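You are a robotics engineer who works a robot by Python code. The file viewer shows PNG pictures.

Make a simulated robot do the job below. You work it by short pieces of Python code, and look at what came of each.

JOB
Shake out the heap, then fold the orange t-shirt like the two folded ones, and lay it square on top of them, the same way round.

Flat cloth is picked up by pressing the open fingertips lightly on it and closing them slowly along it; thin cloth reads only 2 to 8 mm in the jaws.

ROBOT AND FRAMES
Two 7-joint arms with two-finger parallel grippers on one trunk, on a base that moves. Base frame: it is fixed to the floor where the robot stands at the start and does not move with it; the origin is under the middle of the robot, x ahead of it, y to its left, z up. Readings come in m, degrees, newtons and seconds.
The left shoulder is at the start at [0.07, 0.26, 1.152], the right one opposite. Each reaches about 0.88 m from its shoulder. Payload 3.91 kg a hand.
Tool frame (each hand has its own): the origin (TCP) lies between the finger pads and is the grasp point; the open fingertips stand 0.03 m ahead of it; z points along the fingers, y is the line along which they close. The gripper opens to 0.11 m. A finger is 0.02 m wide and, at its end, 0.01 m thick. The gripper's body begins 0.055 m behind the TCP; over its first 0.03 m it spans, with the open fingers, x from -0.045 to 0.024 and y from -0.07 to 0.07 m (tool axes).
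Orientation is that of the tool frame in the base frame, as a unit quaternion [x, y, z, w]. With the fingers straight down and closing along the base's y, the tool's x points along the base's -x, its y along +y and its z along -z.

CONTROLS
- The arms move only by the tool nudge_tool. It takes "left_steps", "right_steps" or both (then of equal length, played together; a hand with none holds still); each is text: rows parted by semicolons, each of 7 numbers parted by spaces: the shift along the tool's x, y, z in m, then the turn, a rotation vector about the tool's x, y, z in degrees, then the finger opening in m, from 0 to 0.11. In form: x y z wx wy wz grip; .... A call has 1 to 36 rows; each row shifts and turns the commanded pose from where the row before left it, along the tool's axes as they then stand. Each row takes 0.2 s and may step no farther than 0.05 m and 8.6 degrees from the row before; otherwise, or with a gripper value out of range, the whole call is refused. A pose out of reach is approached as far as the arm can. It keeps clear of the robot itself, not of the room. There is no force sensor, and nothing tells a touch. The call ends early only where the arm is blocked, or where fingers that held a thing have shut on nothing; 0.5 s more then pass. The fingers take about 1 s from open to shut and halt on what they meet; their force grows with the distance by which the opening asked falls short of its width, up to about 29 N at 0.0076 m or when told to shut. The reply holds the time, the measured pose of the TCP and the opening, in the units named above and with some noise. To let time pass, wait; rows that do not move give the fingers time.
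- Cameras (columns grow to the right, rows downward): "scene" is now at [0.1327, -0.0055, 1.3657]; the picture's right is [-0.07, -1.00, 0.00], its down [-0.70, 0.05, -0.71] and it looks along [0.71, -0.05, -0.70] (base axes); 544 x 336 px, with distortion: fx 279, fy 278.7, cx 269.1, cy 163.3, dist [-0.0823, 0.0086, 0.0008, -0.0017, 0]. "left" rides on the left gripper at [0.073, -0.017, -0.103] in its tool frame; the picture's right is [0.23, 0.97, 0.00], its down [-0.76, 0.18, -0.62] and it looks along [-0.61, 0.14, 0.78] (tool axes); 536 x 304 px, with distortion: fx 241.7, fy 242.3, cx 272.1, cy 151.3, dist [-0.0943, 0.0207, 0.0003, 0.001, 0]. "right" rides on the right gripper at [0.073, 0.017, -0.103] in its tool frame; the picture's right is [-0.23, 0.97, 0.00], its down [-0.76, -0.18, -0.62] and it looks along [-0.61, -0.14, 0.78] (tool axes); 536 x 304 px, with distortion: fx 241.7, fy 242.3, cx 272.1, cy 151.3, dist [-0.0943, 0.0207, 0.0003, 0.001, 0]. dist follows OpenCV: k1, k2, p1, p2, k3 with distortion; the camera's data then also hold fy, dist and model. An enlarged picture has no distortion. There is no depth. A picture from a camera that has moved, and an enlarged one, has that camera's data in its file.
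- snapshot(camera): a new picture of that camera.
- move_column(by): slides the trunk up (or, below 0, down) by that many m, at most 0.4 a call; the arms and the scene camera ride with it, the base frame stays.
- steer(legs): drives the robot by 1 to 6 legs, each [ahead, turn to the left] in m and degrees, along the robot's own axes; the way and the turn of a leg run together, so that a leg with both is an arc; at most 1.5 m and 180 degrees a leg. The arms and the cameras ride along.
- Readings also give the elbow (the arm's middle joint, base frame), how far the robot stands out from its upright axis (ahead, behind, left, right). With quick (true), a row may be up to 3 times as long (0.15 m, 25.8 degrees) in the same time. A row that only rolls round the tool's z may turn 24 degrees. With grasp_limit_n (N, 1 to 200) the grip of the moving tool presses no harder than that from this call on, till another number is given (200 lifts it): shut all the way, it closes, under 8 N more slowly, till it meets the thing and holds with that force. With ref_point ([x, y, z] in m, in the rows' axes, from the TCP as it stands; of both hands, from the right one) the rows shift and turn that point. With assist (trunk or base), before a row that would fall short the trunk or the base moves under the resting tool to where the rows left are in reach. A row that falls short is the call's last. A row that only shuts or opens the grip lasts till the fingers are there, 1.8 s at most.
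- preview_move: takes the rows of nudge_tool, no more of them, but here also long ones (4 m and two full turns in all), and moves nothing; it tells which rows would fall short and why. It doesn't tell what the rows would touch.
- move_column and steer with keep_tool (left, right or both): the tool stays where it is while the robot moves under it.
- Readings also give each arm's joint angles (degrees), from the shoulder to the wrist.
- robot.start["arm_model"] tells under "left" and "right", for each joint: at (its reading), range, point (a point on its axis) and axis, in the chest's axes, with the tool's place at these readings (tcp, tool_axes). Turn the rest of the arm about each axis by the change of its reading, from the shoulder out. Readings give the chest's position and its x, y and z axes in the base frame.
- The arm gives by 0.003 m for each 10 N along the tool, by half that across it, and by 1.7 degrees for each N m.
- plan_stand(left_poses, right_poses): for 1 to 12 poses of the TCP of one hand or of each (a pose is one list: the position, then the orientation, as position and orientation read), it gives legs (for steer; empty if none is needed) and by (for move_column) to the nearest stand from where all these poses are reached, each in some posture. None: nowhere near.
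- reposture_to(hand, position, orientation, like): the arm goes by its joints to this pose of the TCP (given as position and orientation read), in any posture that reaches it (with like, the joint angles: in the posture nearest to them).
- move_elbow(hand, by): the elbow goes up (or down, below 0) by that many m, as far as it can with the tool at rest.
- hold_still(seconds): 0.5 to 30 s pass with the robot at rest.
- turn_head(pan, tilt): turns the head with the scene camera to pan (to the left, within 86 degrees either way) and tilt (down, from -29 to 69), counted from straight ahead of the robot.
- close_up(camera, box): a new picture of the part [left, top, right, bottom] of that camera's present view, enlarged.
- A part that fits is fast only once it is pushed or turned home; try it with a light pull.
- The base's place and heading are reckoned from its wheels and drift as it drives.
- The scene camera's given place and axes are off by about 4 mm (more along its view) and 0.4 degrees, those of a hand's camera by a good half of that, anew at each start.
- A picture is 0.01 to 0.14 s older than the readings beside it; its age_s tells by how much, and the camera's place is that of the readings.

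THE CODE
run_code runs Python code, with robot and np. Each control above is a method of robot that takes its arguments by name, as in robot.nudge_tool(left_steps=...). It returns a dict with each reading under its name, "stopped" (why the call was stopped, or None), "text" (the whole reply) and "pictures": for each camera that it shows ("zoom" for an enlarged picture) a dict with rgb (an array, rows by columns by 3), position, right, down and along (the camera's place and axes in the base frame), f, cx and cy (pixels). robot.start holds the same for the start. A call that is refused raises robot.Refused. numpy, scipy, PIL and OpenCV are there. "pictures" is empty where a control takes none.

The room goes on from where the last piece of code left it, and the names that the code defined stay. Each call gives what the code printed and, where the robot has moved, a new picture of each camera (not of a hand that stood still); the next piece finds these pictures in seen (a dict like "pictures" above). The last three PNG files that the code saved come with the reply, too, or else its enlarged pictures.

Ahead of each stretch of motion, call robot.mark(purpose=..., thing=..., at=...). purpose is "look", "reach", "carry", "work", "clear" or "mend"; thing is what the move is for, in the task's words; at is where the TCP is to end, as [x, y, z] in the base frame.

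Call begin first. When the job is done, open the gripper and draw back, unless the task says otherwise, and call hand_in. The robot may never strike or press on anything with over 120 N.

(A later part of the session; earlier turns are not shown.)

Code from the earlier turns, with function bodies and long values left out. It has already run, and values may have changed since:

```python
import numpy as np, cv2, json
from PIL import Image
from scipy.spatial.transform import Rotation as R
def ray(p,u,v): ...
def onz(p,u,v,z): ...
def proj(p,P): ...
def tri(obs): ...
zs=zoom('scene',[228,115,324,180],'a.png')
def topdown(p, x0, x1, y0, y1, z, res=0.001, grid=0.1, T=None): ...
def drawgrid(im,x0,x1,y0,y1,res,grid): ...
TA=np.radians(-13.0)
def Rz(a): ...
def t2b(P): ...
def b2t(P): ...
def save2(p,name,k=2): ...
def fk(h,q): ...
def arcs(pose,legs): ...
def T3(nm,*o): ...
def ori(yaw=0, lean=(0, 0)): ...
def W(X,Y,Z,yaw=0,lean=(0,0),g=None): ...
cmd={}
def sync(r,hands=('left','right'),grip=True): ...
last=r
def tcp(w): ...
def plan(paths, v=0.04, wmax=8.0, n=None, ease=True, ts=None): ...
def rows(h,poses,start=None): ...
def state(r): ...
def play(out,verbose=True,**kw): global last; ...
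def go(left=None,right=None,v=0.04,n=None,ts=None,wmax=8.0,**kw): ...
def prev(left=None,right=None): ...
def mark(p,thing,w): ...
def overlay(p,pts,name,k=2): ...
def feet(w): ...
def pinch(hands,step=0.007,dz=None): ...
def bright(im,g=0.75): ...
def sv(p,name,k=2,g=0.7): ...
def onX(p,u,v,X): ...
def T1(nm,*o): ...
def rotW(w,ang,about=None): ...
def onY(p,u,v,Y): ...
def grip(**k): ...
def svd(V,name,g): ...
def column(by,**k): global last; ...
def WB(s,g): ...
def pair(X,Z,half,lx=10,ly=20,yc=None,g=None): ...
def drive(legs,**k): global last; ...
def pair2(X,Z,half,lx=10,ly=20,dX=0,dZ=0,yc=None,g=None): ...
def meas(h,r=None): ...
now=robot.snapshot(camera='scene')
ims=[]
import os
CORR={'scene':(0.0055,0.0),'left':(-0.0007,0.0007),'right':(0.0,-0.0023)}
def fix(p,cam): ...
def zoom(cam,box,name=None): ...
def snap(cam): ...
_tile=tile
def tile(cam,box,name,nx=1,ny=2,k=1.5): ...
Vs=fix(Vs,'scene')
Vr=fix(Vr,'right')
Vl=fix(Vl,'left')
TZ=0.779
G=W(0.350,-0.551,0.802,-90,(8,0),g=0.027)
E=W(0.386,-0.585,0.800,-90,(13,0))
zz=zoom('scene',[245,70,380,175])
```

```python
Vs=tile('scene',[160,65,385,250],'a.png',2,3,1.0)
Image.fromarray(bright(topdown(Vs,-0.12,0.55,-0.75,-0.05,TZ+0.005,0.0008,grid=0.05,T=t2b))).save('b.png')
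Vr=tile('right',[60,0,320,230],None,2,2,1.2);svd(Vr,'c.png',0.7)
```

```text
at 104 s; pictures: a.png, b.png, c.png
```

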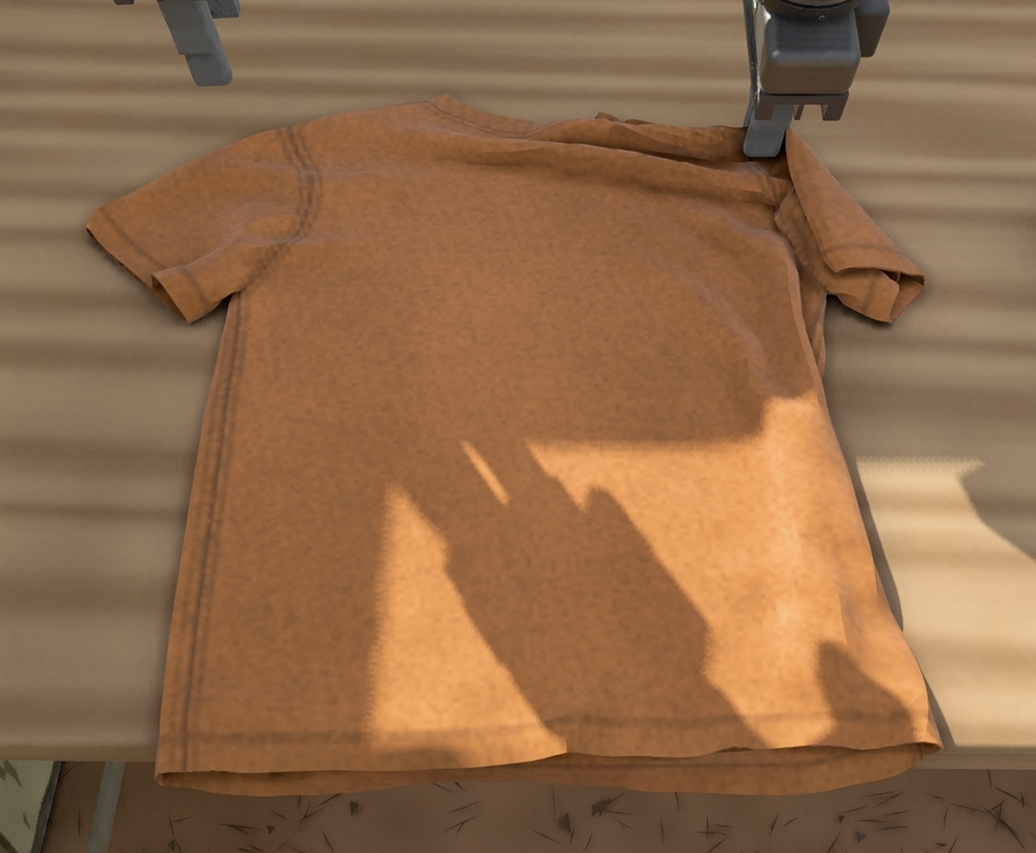

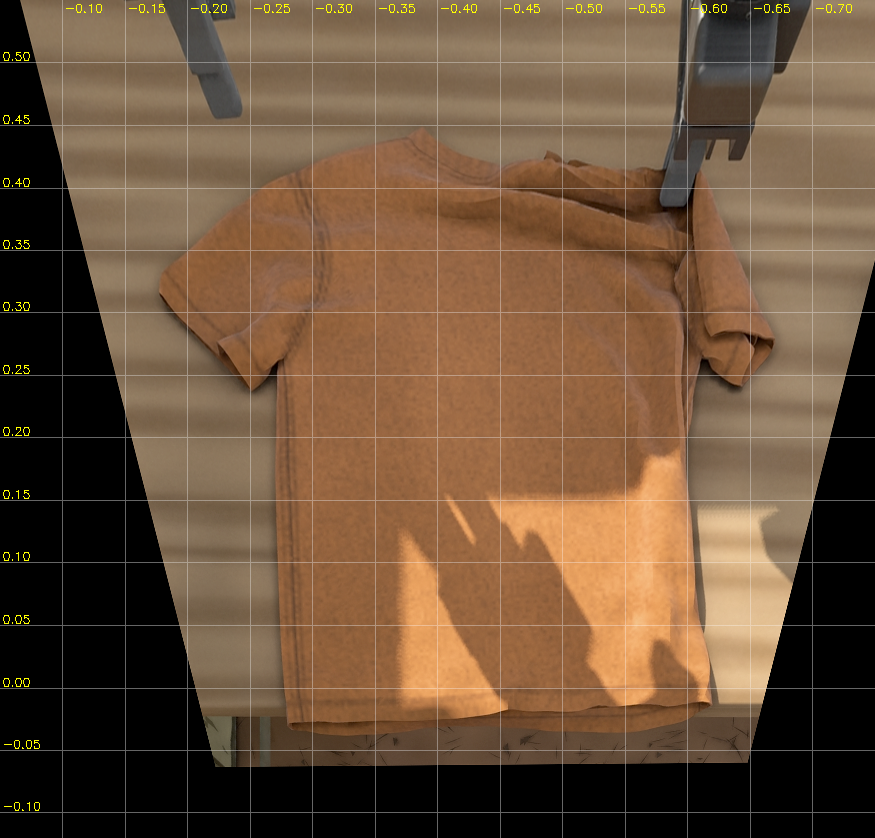

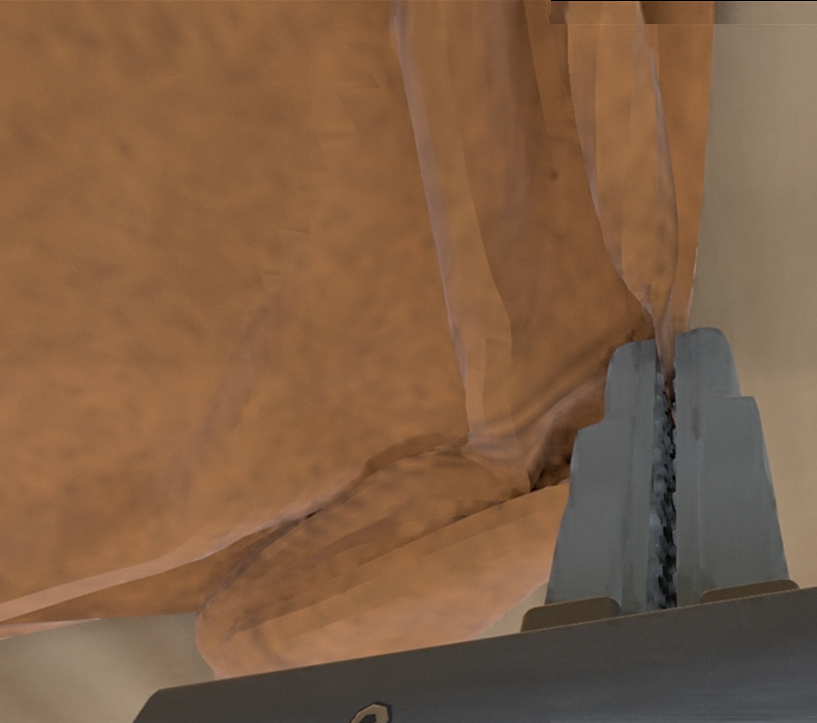

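```python
def resync(*hands):
    for h in hands:
        m=meas(h);cmd[h]=dict(tip=m['tip'],R=m['R'],g=cmd[h]['g'])
resync('left','right')
P1=W(0.075,-0.51,0.786,90,(0,-25),g=0.0)
path=[W(0.14,-0.46,0.86,90,(3,-22),g=0.0),W(0.075,-0.51,0.81,90,(0,-25)),P1]
p=prev(left=path+[W(0.05,-0.51,0.786,90,(0,-25))])
if 'every row' in p['text']:
    mark('mend','the orange t-shirt (smooth the pleat)',P1)
    r=go(left=path,ts=[7,3,3],n=14)
```

```text
every row is in reach
  left tip [ 0.0756 -0.5106  0.7867] err mm [ 0.6 -0.6  0.7] 0.3deg gap 0.0 q [94.4, 5.4, -103.3, 102.9, -51.4, -1.8, -83.4] elb [ 0.07 -0.16  1.11]
  right tip [ 0.3844 -0.5848  0.7966] err mm [0. 0. 0.] 0.0deg gap 0.0025 q [97.2, -4.1, -139.5, 31.9, -53.7, 35.8, -129.0] elb [ 0.07 -0.64  1.11]
  t 107.5 stopped None chest z 1.0878
at 108 s; pictures: scene, left
```

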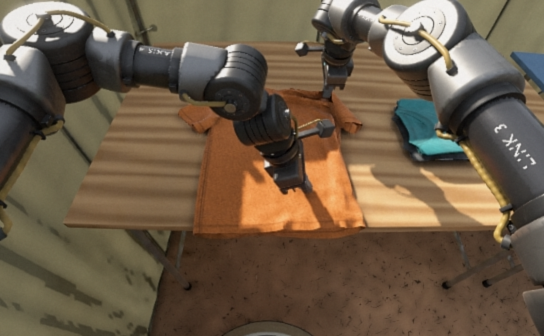

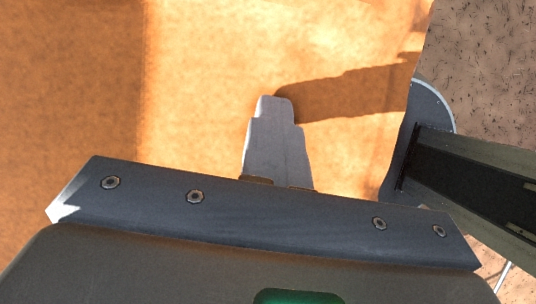

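```python
P2=W(0.052,-0.507,0.784,90,(0,-25))
mark('mend','the orange t-shirt (smooth the pleat)',P2)
r=go(left=[W(0.074,-0.51,0.784,90,(0,-25)),P2],right=[W(0.385,-0.585,0.796,-90,(13,0)),W(0.392,-0.586,0.793,-90,(14,0))],ts=[1,5],n=7)
Vs=tile('scene',[160,65,385,250],'a.png',2,3,1.0)
Vr=tile('right',[60,0,320,230],None,2,2,1.2);svd(Vr,'c.png',0.7)
```

```text
left tip [ 0.0536 -0.5076  0.7863] err mm [ 1.6 -0.6  2.3] 0.6deg gap 0.0 q [94.1, 5.8, -103.0, 107.8, -51.9, -5.2, -80.0] elb [ 0.07 -0.15  1.11]
  right tip [ 0.3915 -0.5856  0.7932] err mm [-0.5  0.4  0.2] 0.2deg gap 0.0025 q [95.2, -5.0, -138.8, 27.3, -54.4, 35.7, -131.6] elb [ 0.07 -0.63  1.1 ]
  t 109.4 stopped None chest z 1.0884
at 110 s; pictures: scene, right, left, a.png, c.png
```

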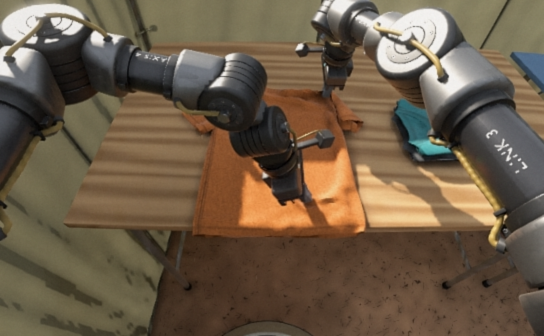

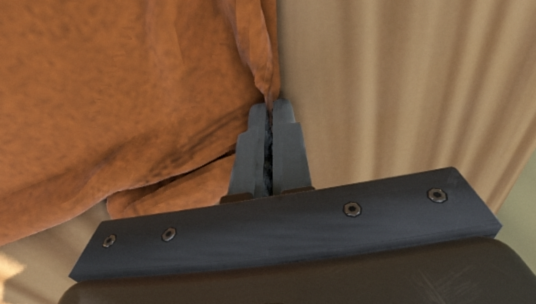

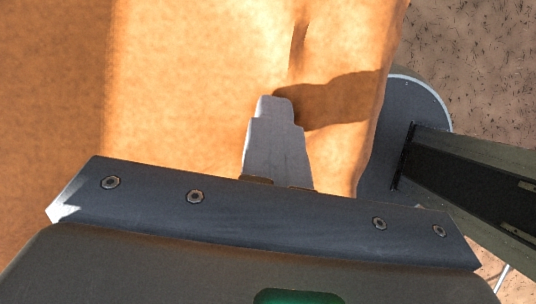

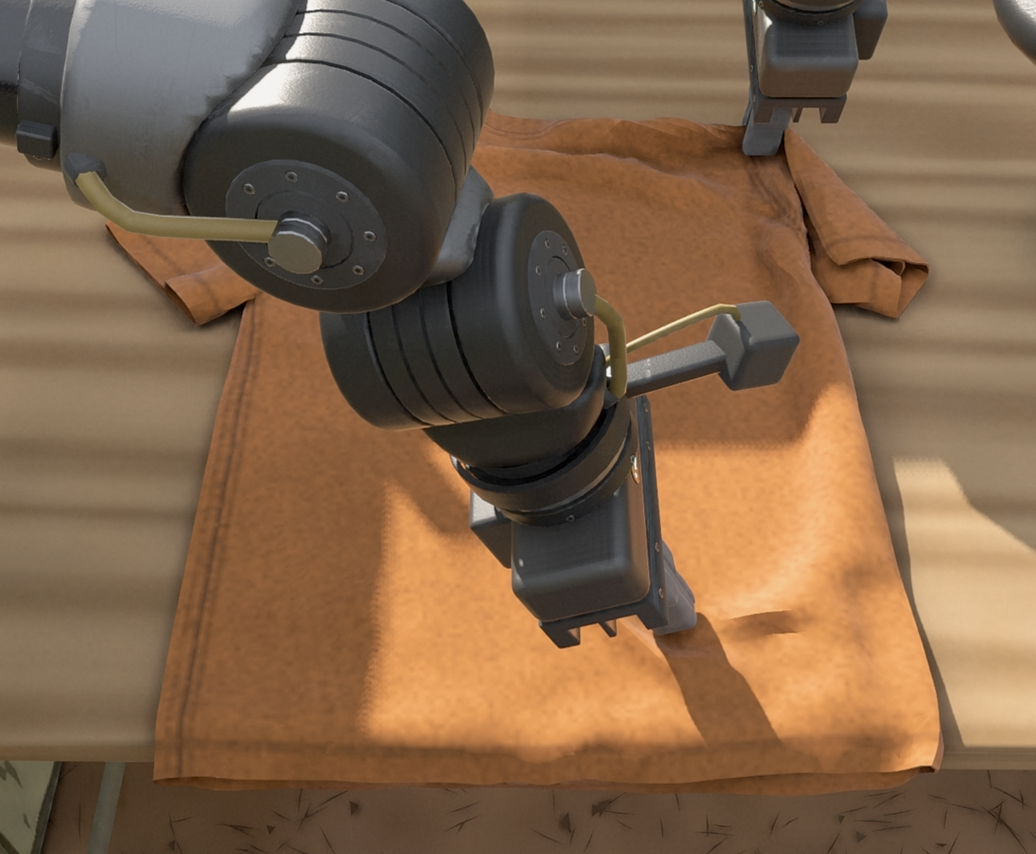

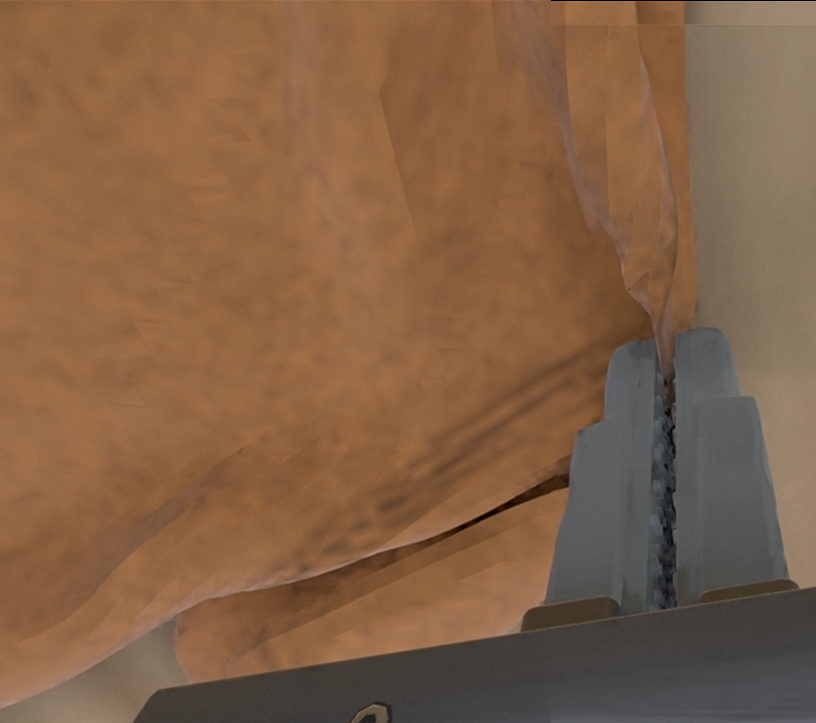

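```python
L=[W(0.056,-0.505,0.83,90,(0,-25),g=0.0),W(0.15,-0.40,0.92,130,(8,-12),g=0.02),W(0.28,-0.33,0.96,170,(20,-10),g=0.04)]
Rr=[W(0.398,-0.588,0.84,-90,(14,0),g=0.035),W(0.25,-0.63,0.90,-130,(8,0),g=0.04),W(0.03,-0.63,0.90,-180,(0,0),g=0.045)]
p=prev(left=L,right=Rr)
if 'every row' in p['text']:
    mark('clear','the orange t-shirt',Rr[0])
    r=grip(right=0.035)
    mark('reach','the orange t-shirt (right hem corner and sleeve)',Rr[-1])
    r=go(left=L,right=Rr,v=0.04)
    Vs=tile('scene',[160,65,385,250],'a.png',2,3,1.0)
    Image.fromarray(bright(topdown(Vs,-0.12,0.55,-0.75,-0.05,TZ+0.005,0.0008,grid=0.05,T=t2b))).save('b.png')
```

```text
every row is in reach
  left tip [ 0.0532 -0.5077  0.7863] err mm [ 1.2 -0.7  2.3] 0.6deg gap 0.0 q [94.1, 5.8, -103.0, 107.9, -51.9, -5.1, -80.0] elb [ 0.07 -0.15  1.11]
  right tip [ 0.3923 -0.5857  0.7929] err mm [ 0.3  0.3 -0.1] 0.2deg gap 0.0355 q [95.0, -5.4, -139.7, 26.5, -54.1, 36.6, -131.4] elb [ 0.07 -0.63  1.1 ]
  t 110.2 stopped None chest z 1.0884
  left tip [ 0.2797 -0.3297  0.9595] err mm [-0.3  0.3 -0.5] 0.2deg gap 0.041 q [113.2, 15.7, -102.3, 82.1, -69.7, 8.2, -31.0] elb [ 0.04 -0.09  1.23]
  right tip [ 0.0309 -0.6309  0.9004] err mm [ 0.9 -0.9  0.4] 0.2deg gap 0.0445 q [124.5, 31.5, -113.0, 132.5, -67.4, 18.7, 9.1] elb [-0.02 -0.86  1.27]
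  t 113.8 stopped None chest z 1.0868
at 114 s; pictures: scene, right, left, a.png, b.png
```

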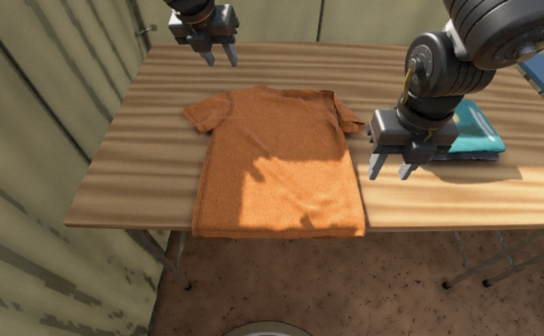

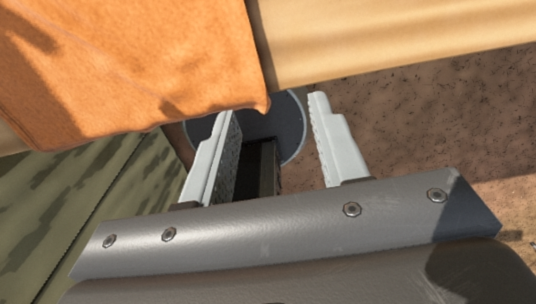

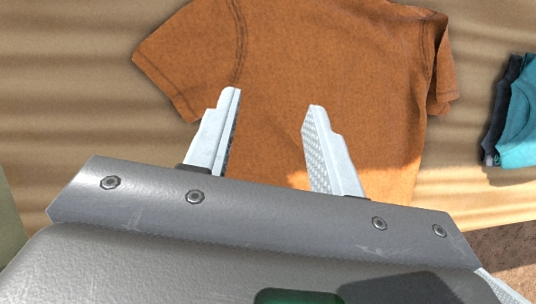

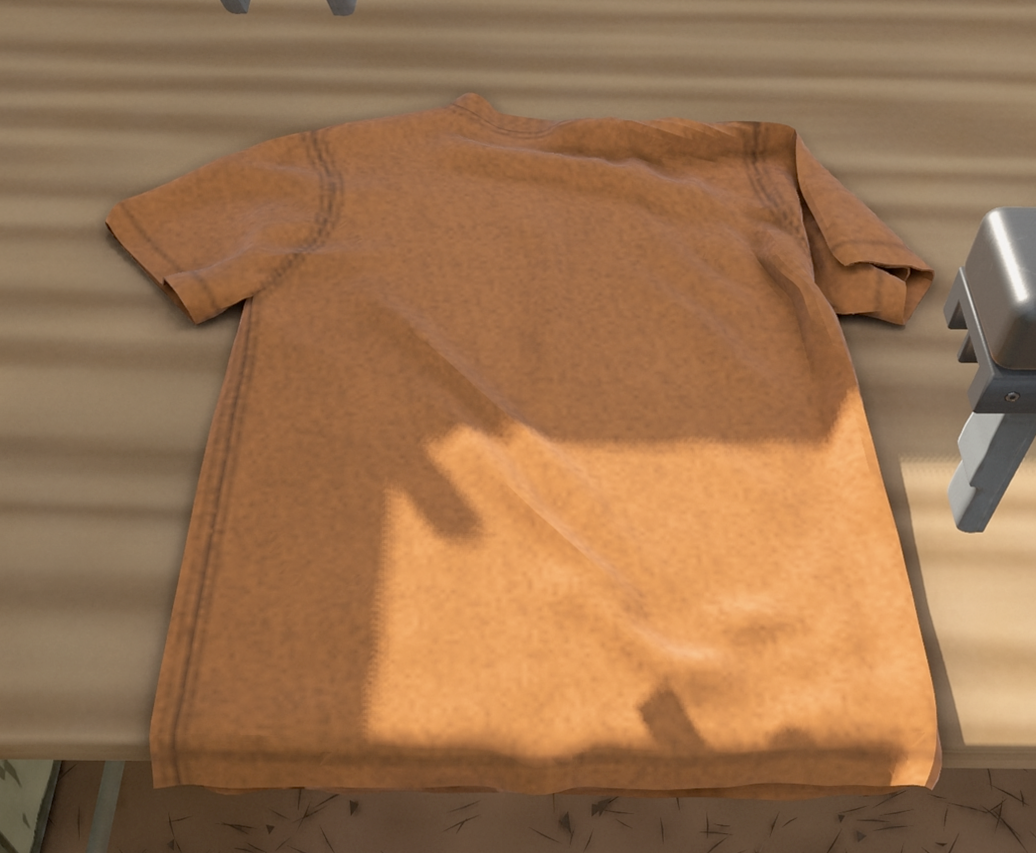

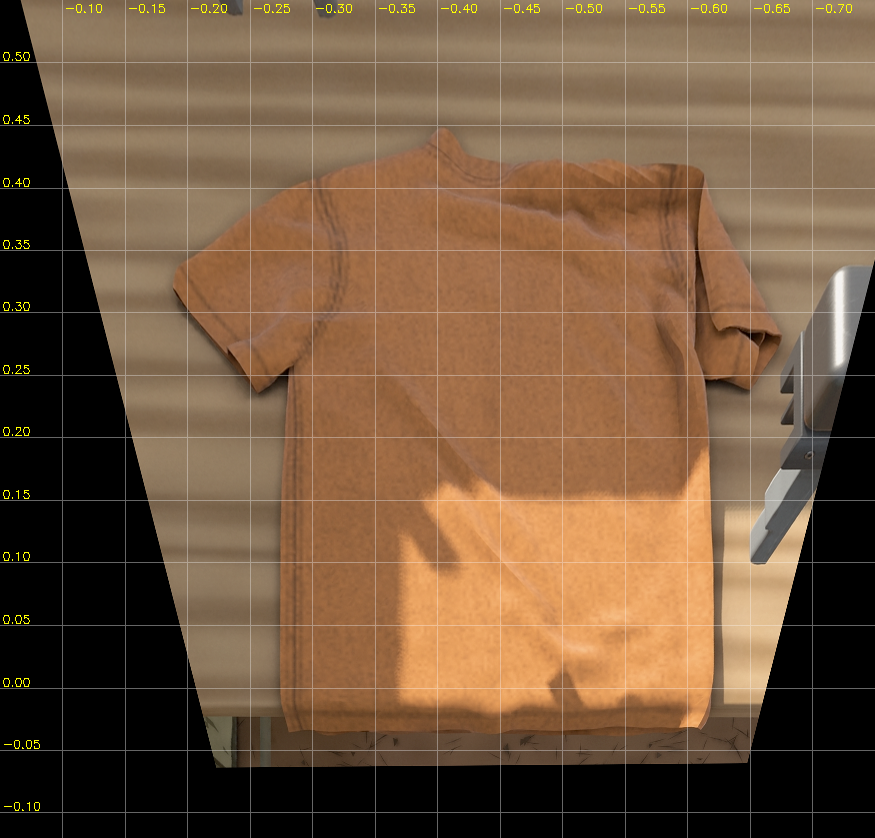

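```python
zl=zoom('left',[320,0,470,125]);sv(zl,'a.png',2,0.8)
zz=zoom('scene',[245,75,375,145]);sv(zz,'b.png',2,0.7)
zk=zoom('left',[460,40,536,180]);sv(zk,'c.png',2,0.8)
```

```text
at 114 s; pictures: a.png, b.png, c.png
```

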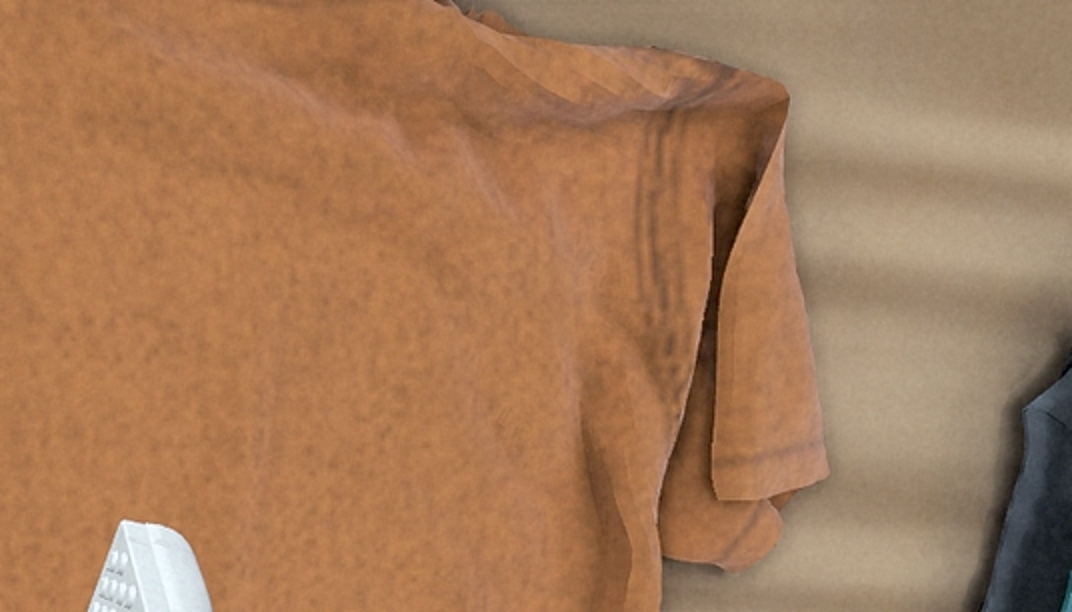

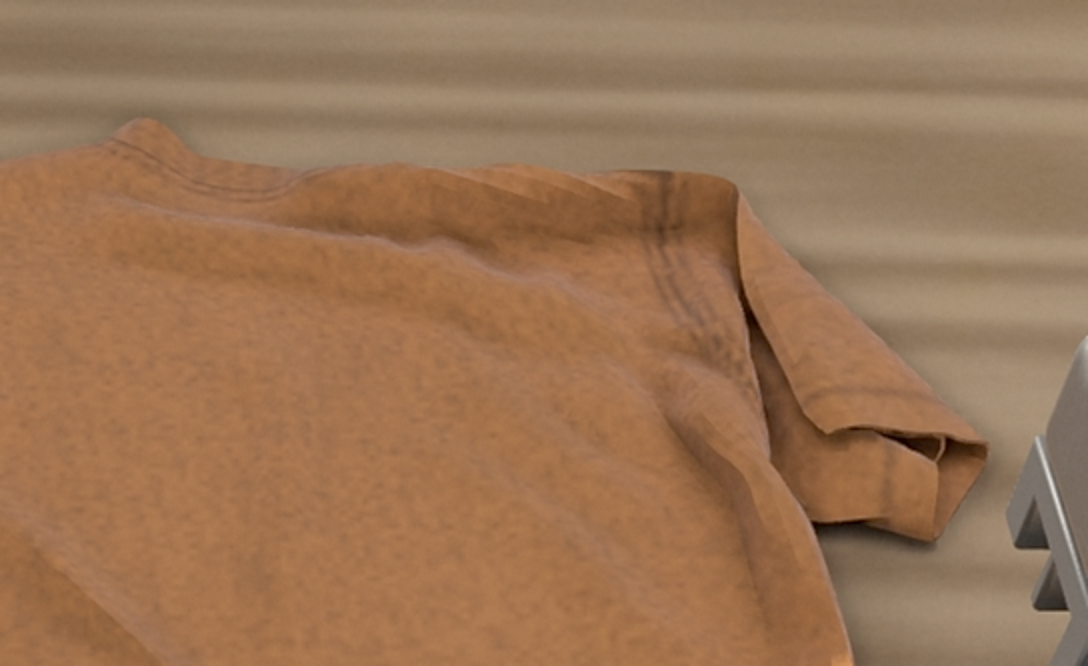

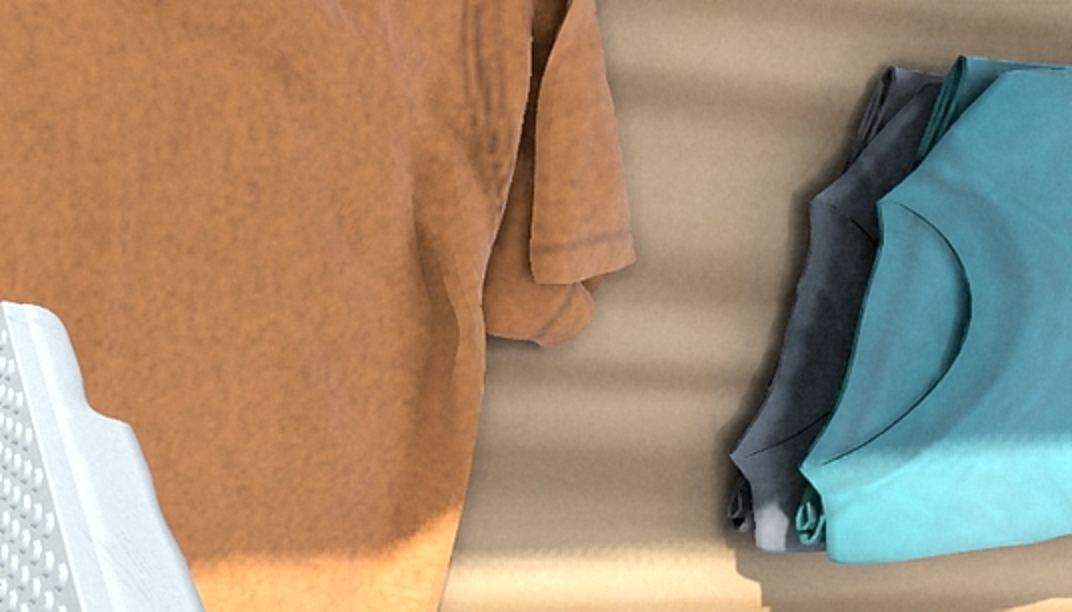

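```python
zsf=fix(zs,'scene')
a=T3('teal neck far',(zk,880,205),(zsf,168,360))
b=T3('teal neck near',(zk,803,468),(zsf,347,512))
a=T3('teal sh near',(zk,835,558),(zsf,490,538))
b=T3('teal sh far',(zk,1005,72),(zsf,160,265));print('width',np.linalg.norm(a-b))
T3('gray neck near',(zk,733,458),(zsf,331,573))
T3('gray neck far',(zk,812,203),(zsf,162,418))
T3('cuff top',(zz,828,433),(zl,720,498))
T3('cuff fold',(zz,988,443),(zl,830,476))
T3('cuff low',(zz,935,540),(zl,730,571))
T3('bend',(zz,738,187),(zl,788,95))
T3('stitch',(zz,806,402),(zl,712,460))
T3('pit',(zz,815,522),(zl,660,555))
zr=zoom('right',[170,0,330,135]);sv(zr,'a.png',2,1.1)
zh=zoom('scene',[310,185,400,245]);sv(zh,'b.png',2,1.0)
```

```text
teal neck far [ 0.2988 -0.7668  0.8034] [0.0012, 0.0012]
teal neck near [ 0.1921 -0.7686  0.8052] [0.0008, 0.0008]
teal sh near [ 0.1512 -0.7959  0.8091] [0.0021, 0.0021]
teal sh far [ 0.3465 -0.7941  0.8083] [0.0001, 0.0001]
width 0.19535360315382264
gray neck near [ 0.1906 -0.7604  0.7843] [0.0005, 0.0005]
gray neck far [ 0.2984 -0.7626  0.7817] [0.0001, 0.0001]
cuff top [ 0.2687 -0.6195  0.8005] [0.0006, 0.0006]
cuff fold [ 0.2752 -0.6726  0.7907] [0.0007, 0.0007]
cuff low [ 0.2408 -0.6514  0.7821] [0.0001, 0.0001]
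bend [ 0.3856 -0.607   0.8026] [0.0001, 0.0001]
stitch [ 0.2813 -0.6139  0.8007] [0.0004, 0.0004]
pit [ 0.247  -0.616   0.7846] [0.0014, 0.0014]
at 114 s; pictures: a.png, b.png
```

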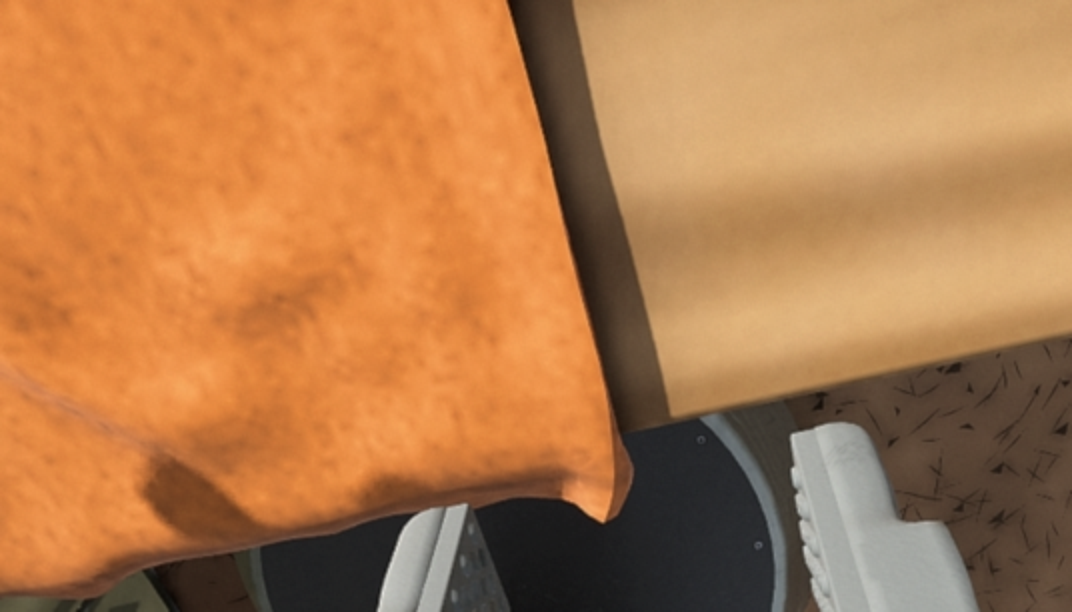

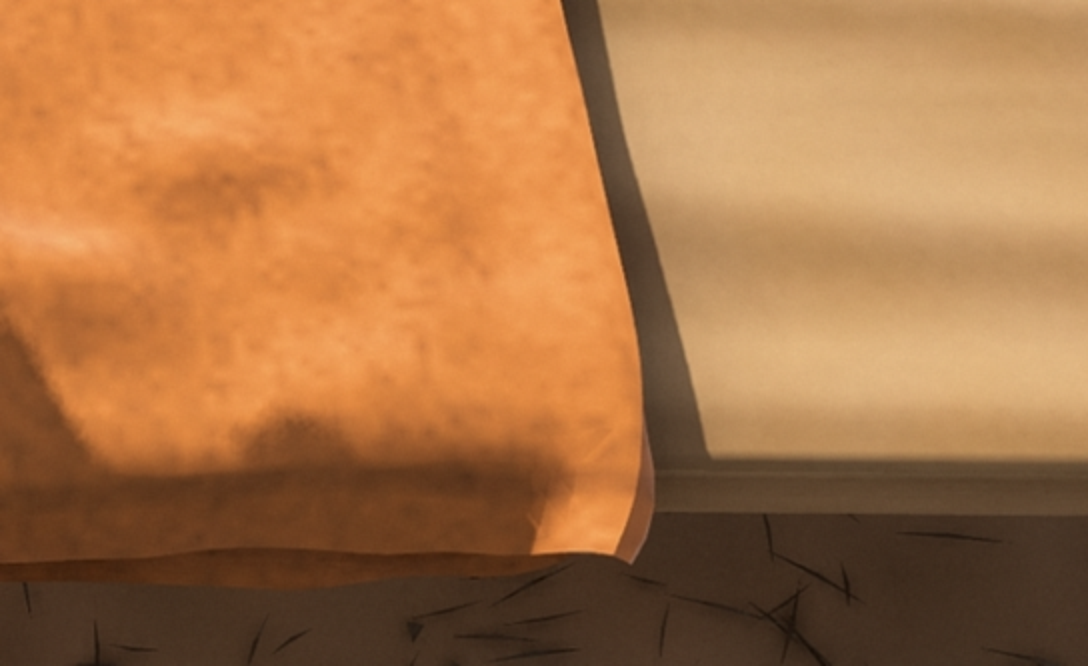

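```python
T3('hem corner',(zh,632,563),(zr,605,520))
T3('table edge',(zh,708,457),(zr,672,415))
for z in (0.785,0.795): print(z,[b2t(onz(zr,u/2,v/2,z)) for u,v in [(510,5),(570,240),(610,400)]],[b2t(onz(zh,u/2,v/2,z)) for u,v in [(562,5),(615,230),(642,400)]])
print('left edge',[b2t(onz(Vs,u,v,0.783)) for u,v in [(245,303),(205,450),(170,640),(151,745)]],'TL',b2t(onz(Vs,318,130,0.785)),'neckL',b2t(onz(Vs,472,93,0.785)),'TR',b2t(onz(Vs,757,123,0.80)))
Lp=[W(0.29,-0.55,0.88,180,(22,-12),g=0.035),W(0.29,-0.618,0.79,180,(28,-10),g=0.035)]
Rp=[W(0.02,-0.608,0.85,-180,(0,0),g=0.04),W(0.02,-0.608,0.782,-180,(0,0),g=0.04)]
Lf=[W(0.30,-0.60,0.90,180,(25,-10)),W(0.32,-0.50,0.92,180,(20,-15)),W(0.32,-0.40,0.80,180,(15,-30))]
Rf=[W(0.02,-0.59,0.82,-180,(0,0)),W(0.02,-0.54,0.835,-180,(0,-10)),W(0.02,-0.49,0.795,-180,(0,-25))]
p=prev(left=Lp+Lf,right=Rp+Rf)
```

```text
hem corner [-0.0321 -0.6092  0.7833] [0.0019, 0.0019]
table edge [-0.0089 -0.6316  0.7759] [0.0004, 0.0004]
0.785 [array([ 0.0883, -0.6182,  0.785 ]), array([ 0.0421, -0.618 ,  0.785 ]), array([ 0.0028, -0.6175,  0.785 ])] [array([ 0.0847, -0.6203,  0.785 ]), array([ 0.0333, -0.6207,  0.785 ]), array([-0.0021, -0.6186,  0.785 ])]
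0.795 [array([ 0.0889, -0.6195,  0.795 ]), array([ 0.0446, -0.6192,  0.795 ]), array([ 0.0069, -0.6188,  0.795 ])] [array([ 0.0781, -0.6165,  0.795 ]), array([ 0.0277, -0.6169,  0.795 ]), array([-0.007 , -0.6149,  0.795 ])]
left edge [array([ 0.2533, -0.2808,  0.783 ]), array([ 0.1475, -0.2744,  0.783 ]), array([ 0.0364, -0.2753,  0.783 ]), array([-0.0154, -0.2759,  0.783 ])] TL [ 0.4065 -0.3073  0.785 ] neckL [ 0.446 -0.405  0.785] TR [ 0.3962 -0.5842  0.8   ]
left hand would fall short: row 2, 3 (row 2: joint 2 at its end (1 is at the shoulder); short by 0.053 m and 3.0 degrees; another posture of the arm reaches the last pose; with assist the robot looks for a place from which the rows are in reach)
at 114 s; pictures: scene
```

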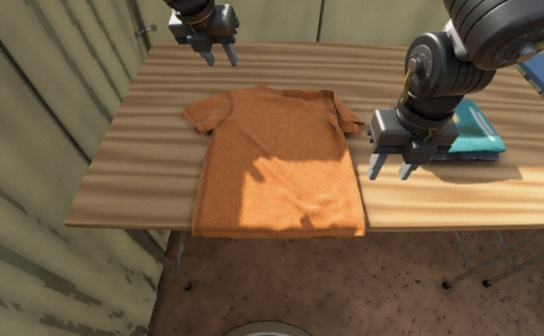

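```python
def leanv(yaw,a):  # lean by a degrees toward the hand camera's side (about the closing axis)
    return (-a*np.cos(np.radians(yaw)),-a*np.sin(np.radians(yaw)))
Lp=[W(0.29,-0.60,0.84,125,leanv(125,40),g=0.036),W(0.297,-0.631,0.792,125,leanv(125,40),g=0.036)]
Rp=[W(0.02,-0.614,0.83,-180,(0,5),g=0.038),W(0.02,-0.614,0.781,-180,(0,5),g=0.038)]
Lf=[W(0.30,-0.615,0.88,125,leanv(125,40)),W(0.325,-0.52,0.905,130,leanv(130,35)),W(0.335,-0.42,0.80,135,leanv(135,30))]
Rf=[W(0.02,-0.585,0.82,-180,(0,0)),W(0.02,-0.535,0.835,-180,(0,-12)),W(0.02,-0.478,0.795,-180,(0,-25))]
p=prev(left=Lp+Lf,right=Rp+Rf)
```

```text
every row is in reach
at 114 s; pictures: scene
```

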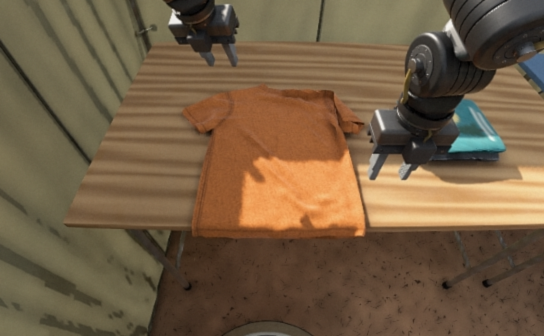

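```python
resync('left','right')
mark('reach','the orange t-shirt (right sleeve and hem corner)',Lp[1])
r=go(left=[W(0.29,-0.615,0.835,125,leanv(125,40),g=0.036)],right=[W(0.02,-0.614,0.825,-180,(0,5),g=0.038)],v=0.04)
zl=zoom('left',[160,20,390,190]);overlay(zl,feet(Lp[1]),'a.png')
zr=zoom('right',[160,20,390,190]);overlay(zr,feet(Rp[1]),'b.png')
```

```text
left tip [ 0.2892 -0.6159  0.8366] err mm [-0.8 -0.9  1.6] 0.2deg gap 0.038 q [96.1, -11.4, -110.3, 58.5, -36.3, 2.7, -67.6] elb [ 0.06 -0.26  1.12]
  right tip [ 0.0197 -0.6137  0.8248] err mm [-0.3  0.3 -0.2] 0.2deg gap 0.0385 q [112.7, 31.9, -114.7, 134.4, -63.2, 4.7, 10.3] elb [ 0.01 -0.86  1.2 ]
  t 116.2 stopped None chest z 1.0868
at 116 s; pictures: scene, right, left, a.png, b.png
```

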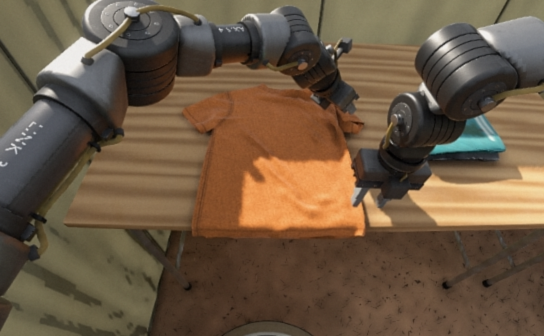

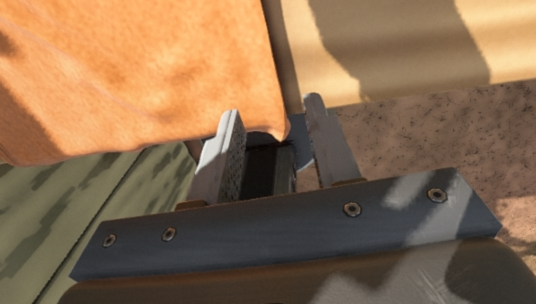

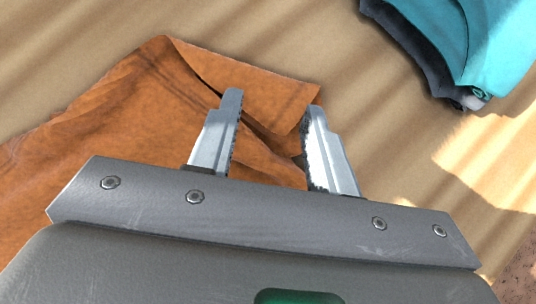

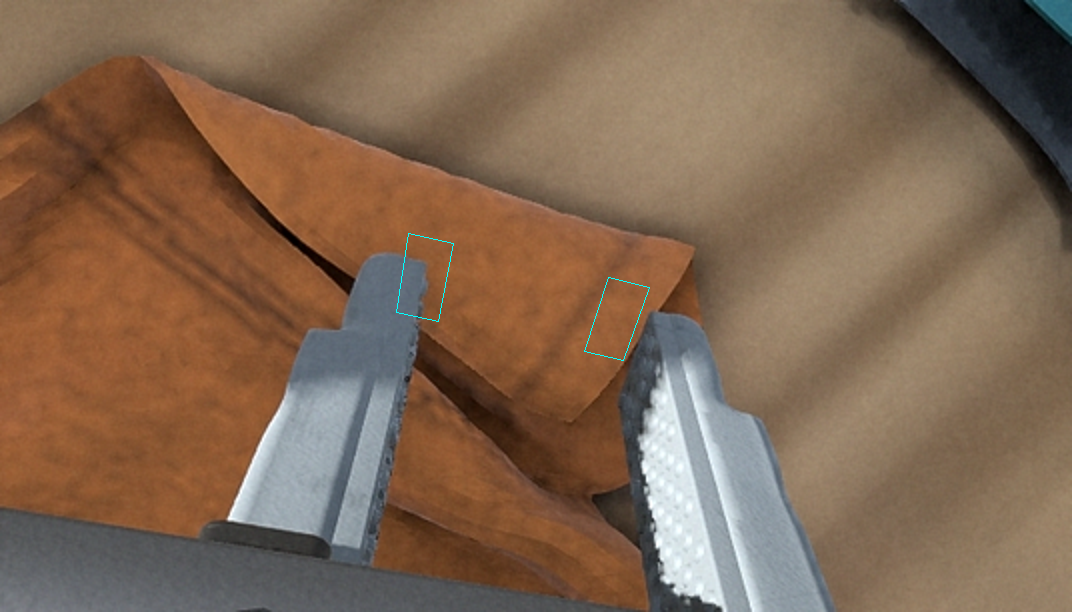

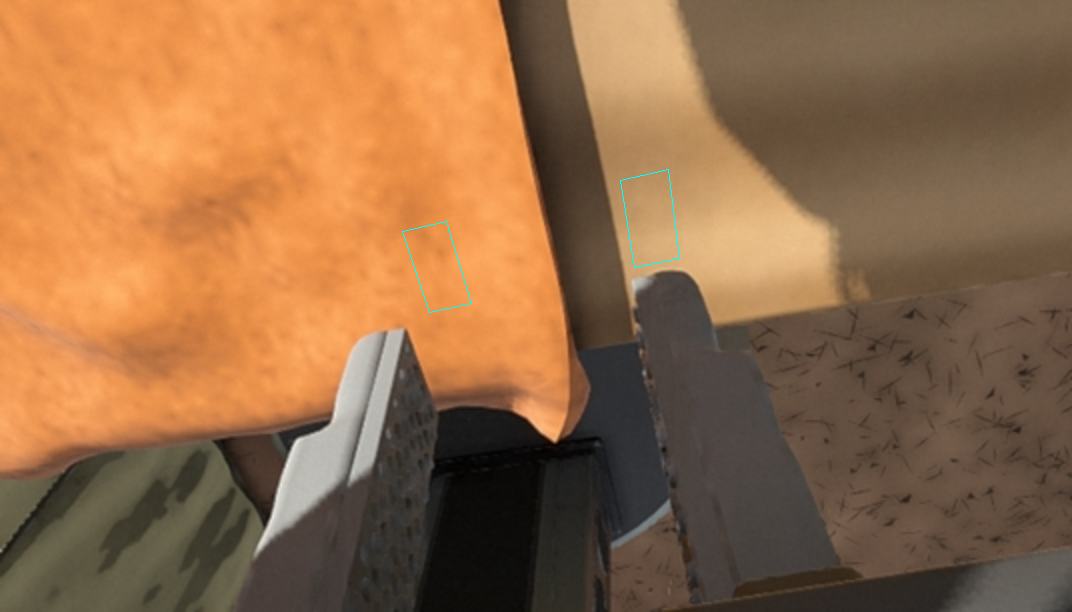

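```python
resync('left','right')
GL=W(0.300,-0.629,0.7925,125,leanv(125,40),g=0.036)
GR=W(0.016,-0.611,0.7805,-180,(0,5),g=0.034)
mark('reach','the orange t-shirt (right sleeve and hem corner)',GL)
r=go(left=[GL],right=[GR],n=4)
zl=zoom('left',[160,20,390,190]);sv(zl,'a.png',2,0.9)
zr=zoom('right',[160,20,390,190]);sv(zr,'b.png',2,1)
```

```text
left tip [ 0.2998 -0.629   0.7926] err mm [-0.2 -0.   0.1] 0.4deg gap 0.035 q [90.5, -15.7, -113.5, 48.6, -32.7, 5.0, -71.7] elb [ 0.05 -0.29  1.08]
  right tip [ 0.0167 -0.6111  0.7822] err mm [ 0.7 -0.1  1.7] 0.4deg gap 0.0355 q [106.8, 30.2, -117.6, 133.2, -61.8, -2.6, 9.5] elb [ 0.03 -0.85  1.17]
  t 117.6 stopped None chest z 1.0875
at 118 s; pictures: scene, right, left, a.png, b.png
```

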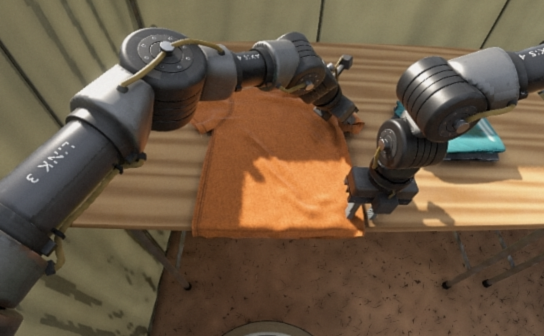

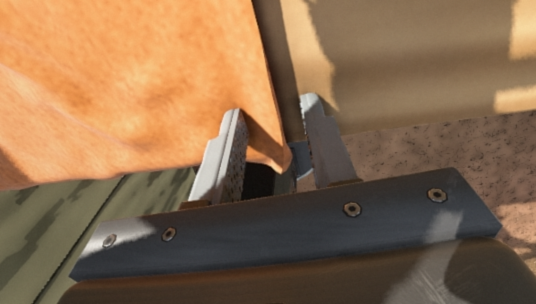

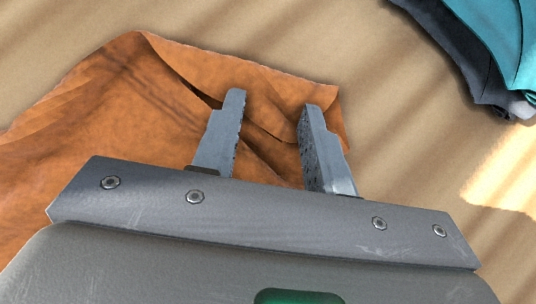

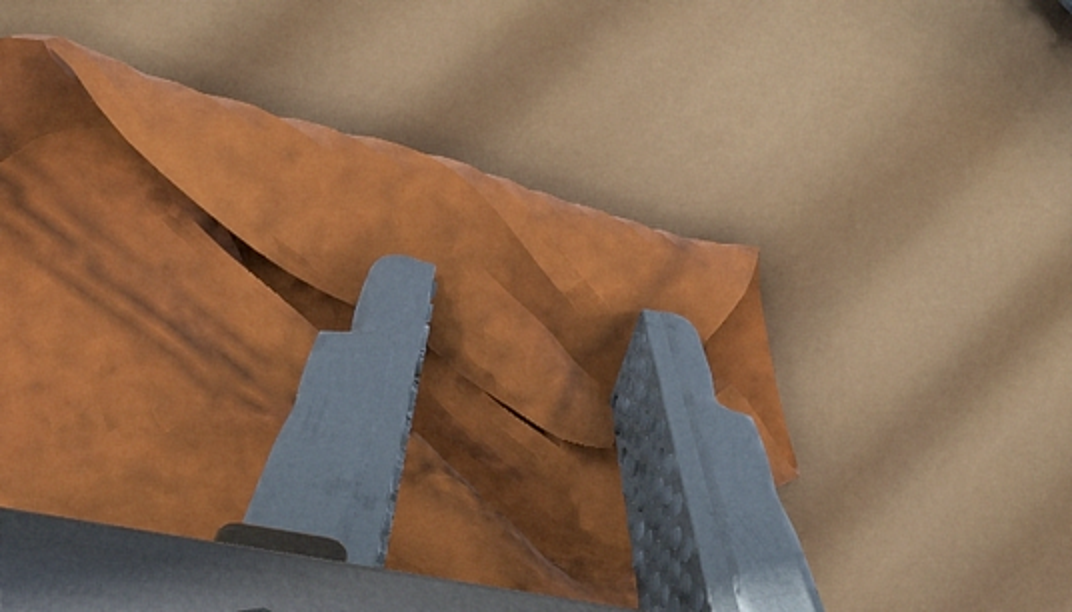

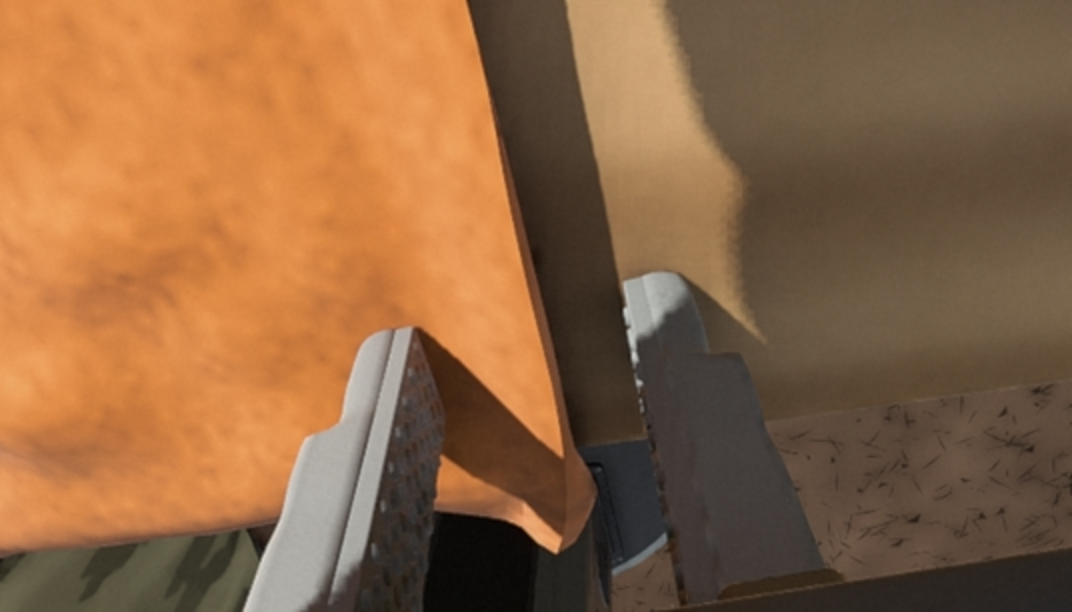

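```python
def closing(shift,n=6):
    # shift: {hand: vector in table axes} covered while the fingers close
    out={}
    for h,sv_ in shift.items():
        c=cmd[h];dv=Rz(TA)@np.array(sv_,float)
        out[h]=[dict(tip=c['tip']+dv*(i+1)/n,R=c['R'],g=float(c['g']*(1-(i+1)/n))) for i in range(n)]
        out[h].append(dict(out[h][-1]))
    return play(out)
r=closing({'left':(0,0,-0.001),'right':(0,0.013,0.001)})
zl=zoom('left',[160,20,390,190]);sv(zl,'a.png',2,0.9)
zr=zoom('right',[160,20,390,190]);sv(zr,'b.png',2,1)
```

```text
left tip [ 0.3004 -0.629   0.7917] err mm [0.4 0.  0.2] 0.4deg gap 0.0058 q [90.4, -15.7, -113.6, 48.4, -32.6, 5.1, -71.8] elb [ 0.05 -0.29  1.08]
  right tip [ 0.016  -0.5975  0.7821] err mm [-0.   0.5  0.6] 0.4deg gap 0.0025 q [106.4, 28.2, -116.7, 133.1, -61.7, -3.0, 11.3] elb [ 0.03 -0.84  1.17]
  t 119.2 stopped None chest z 1.0874
at 119 s; pictures: scene, right, left, a.png, b.png
```

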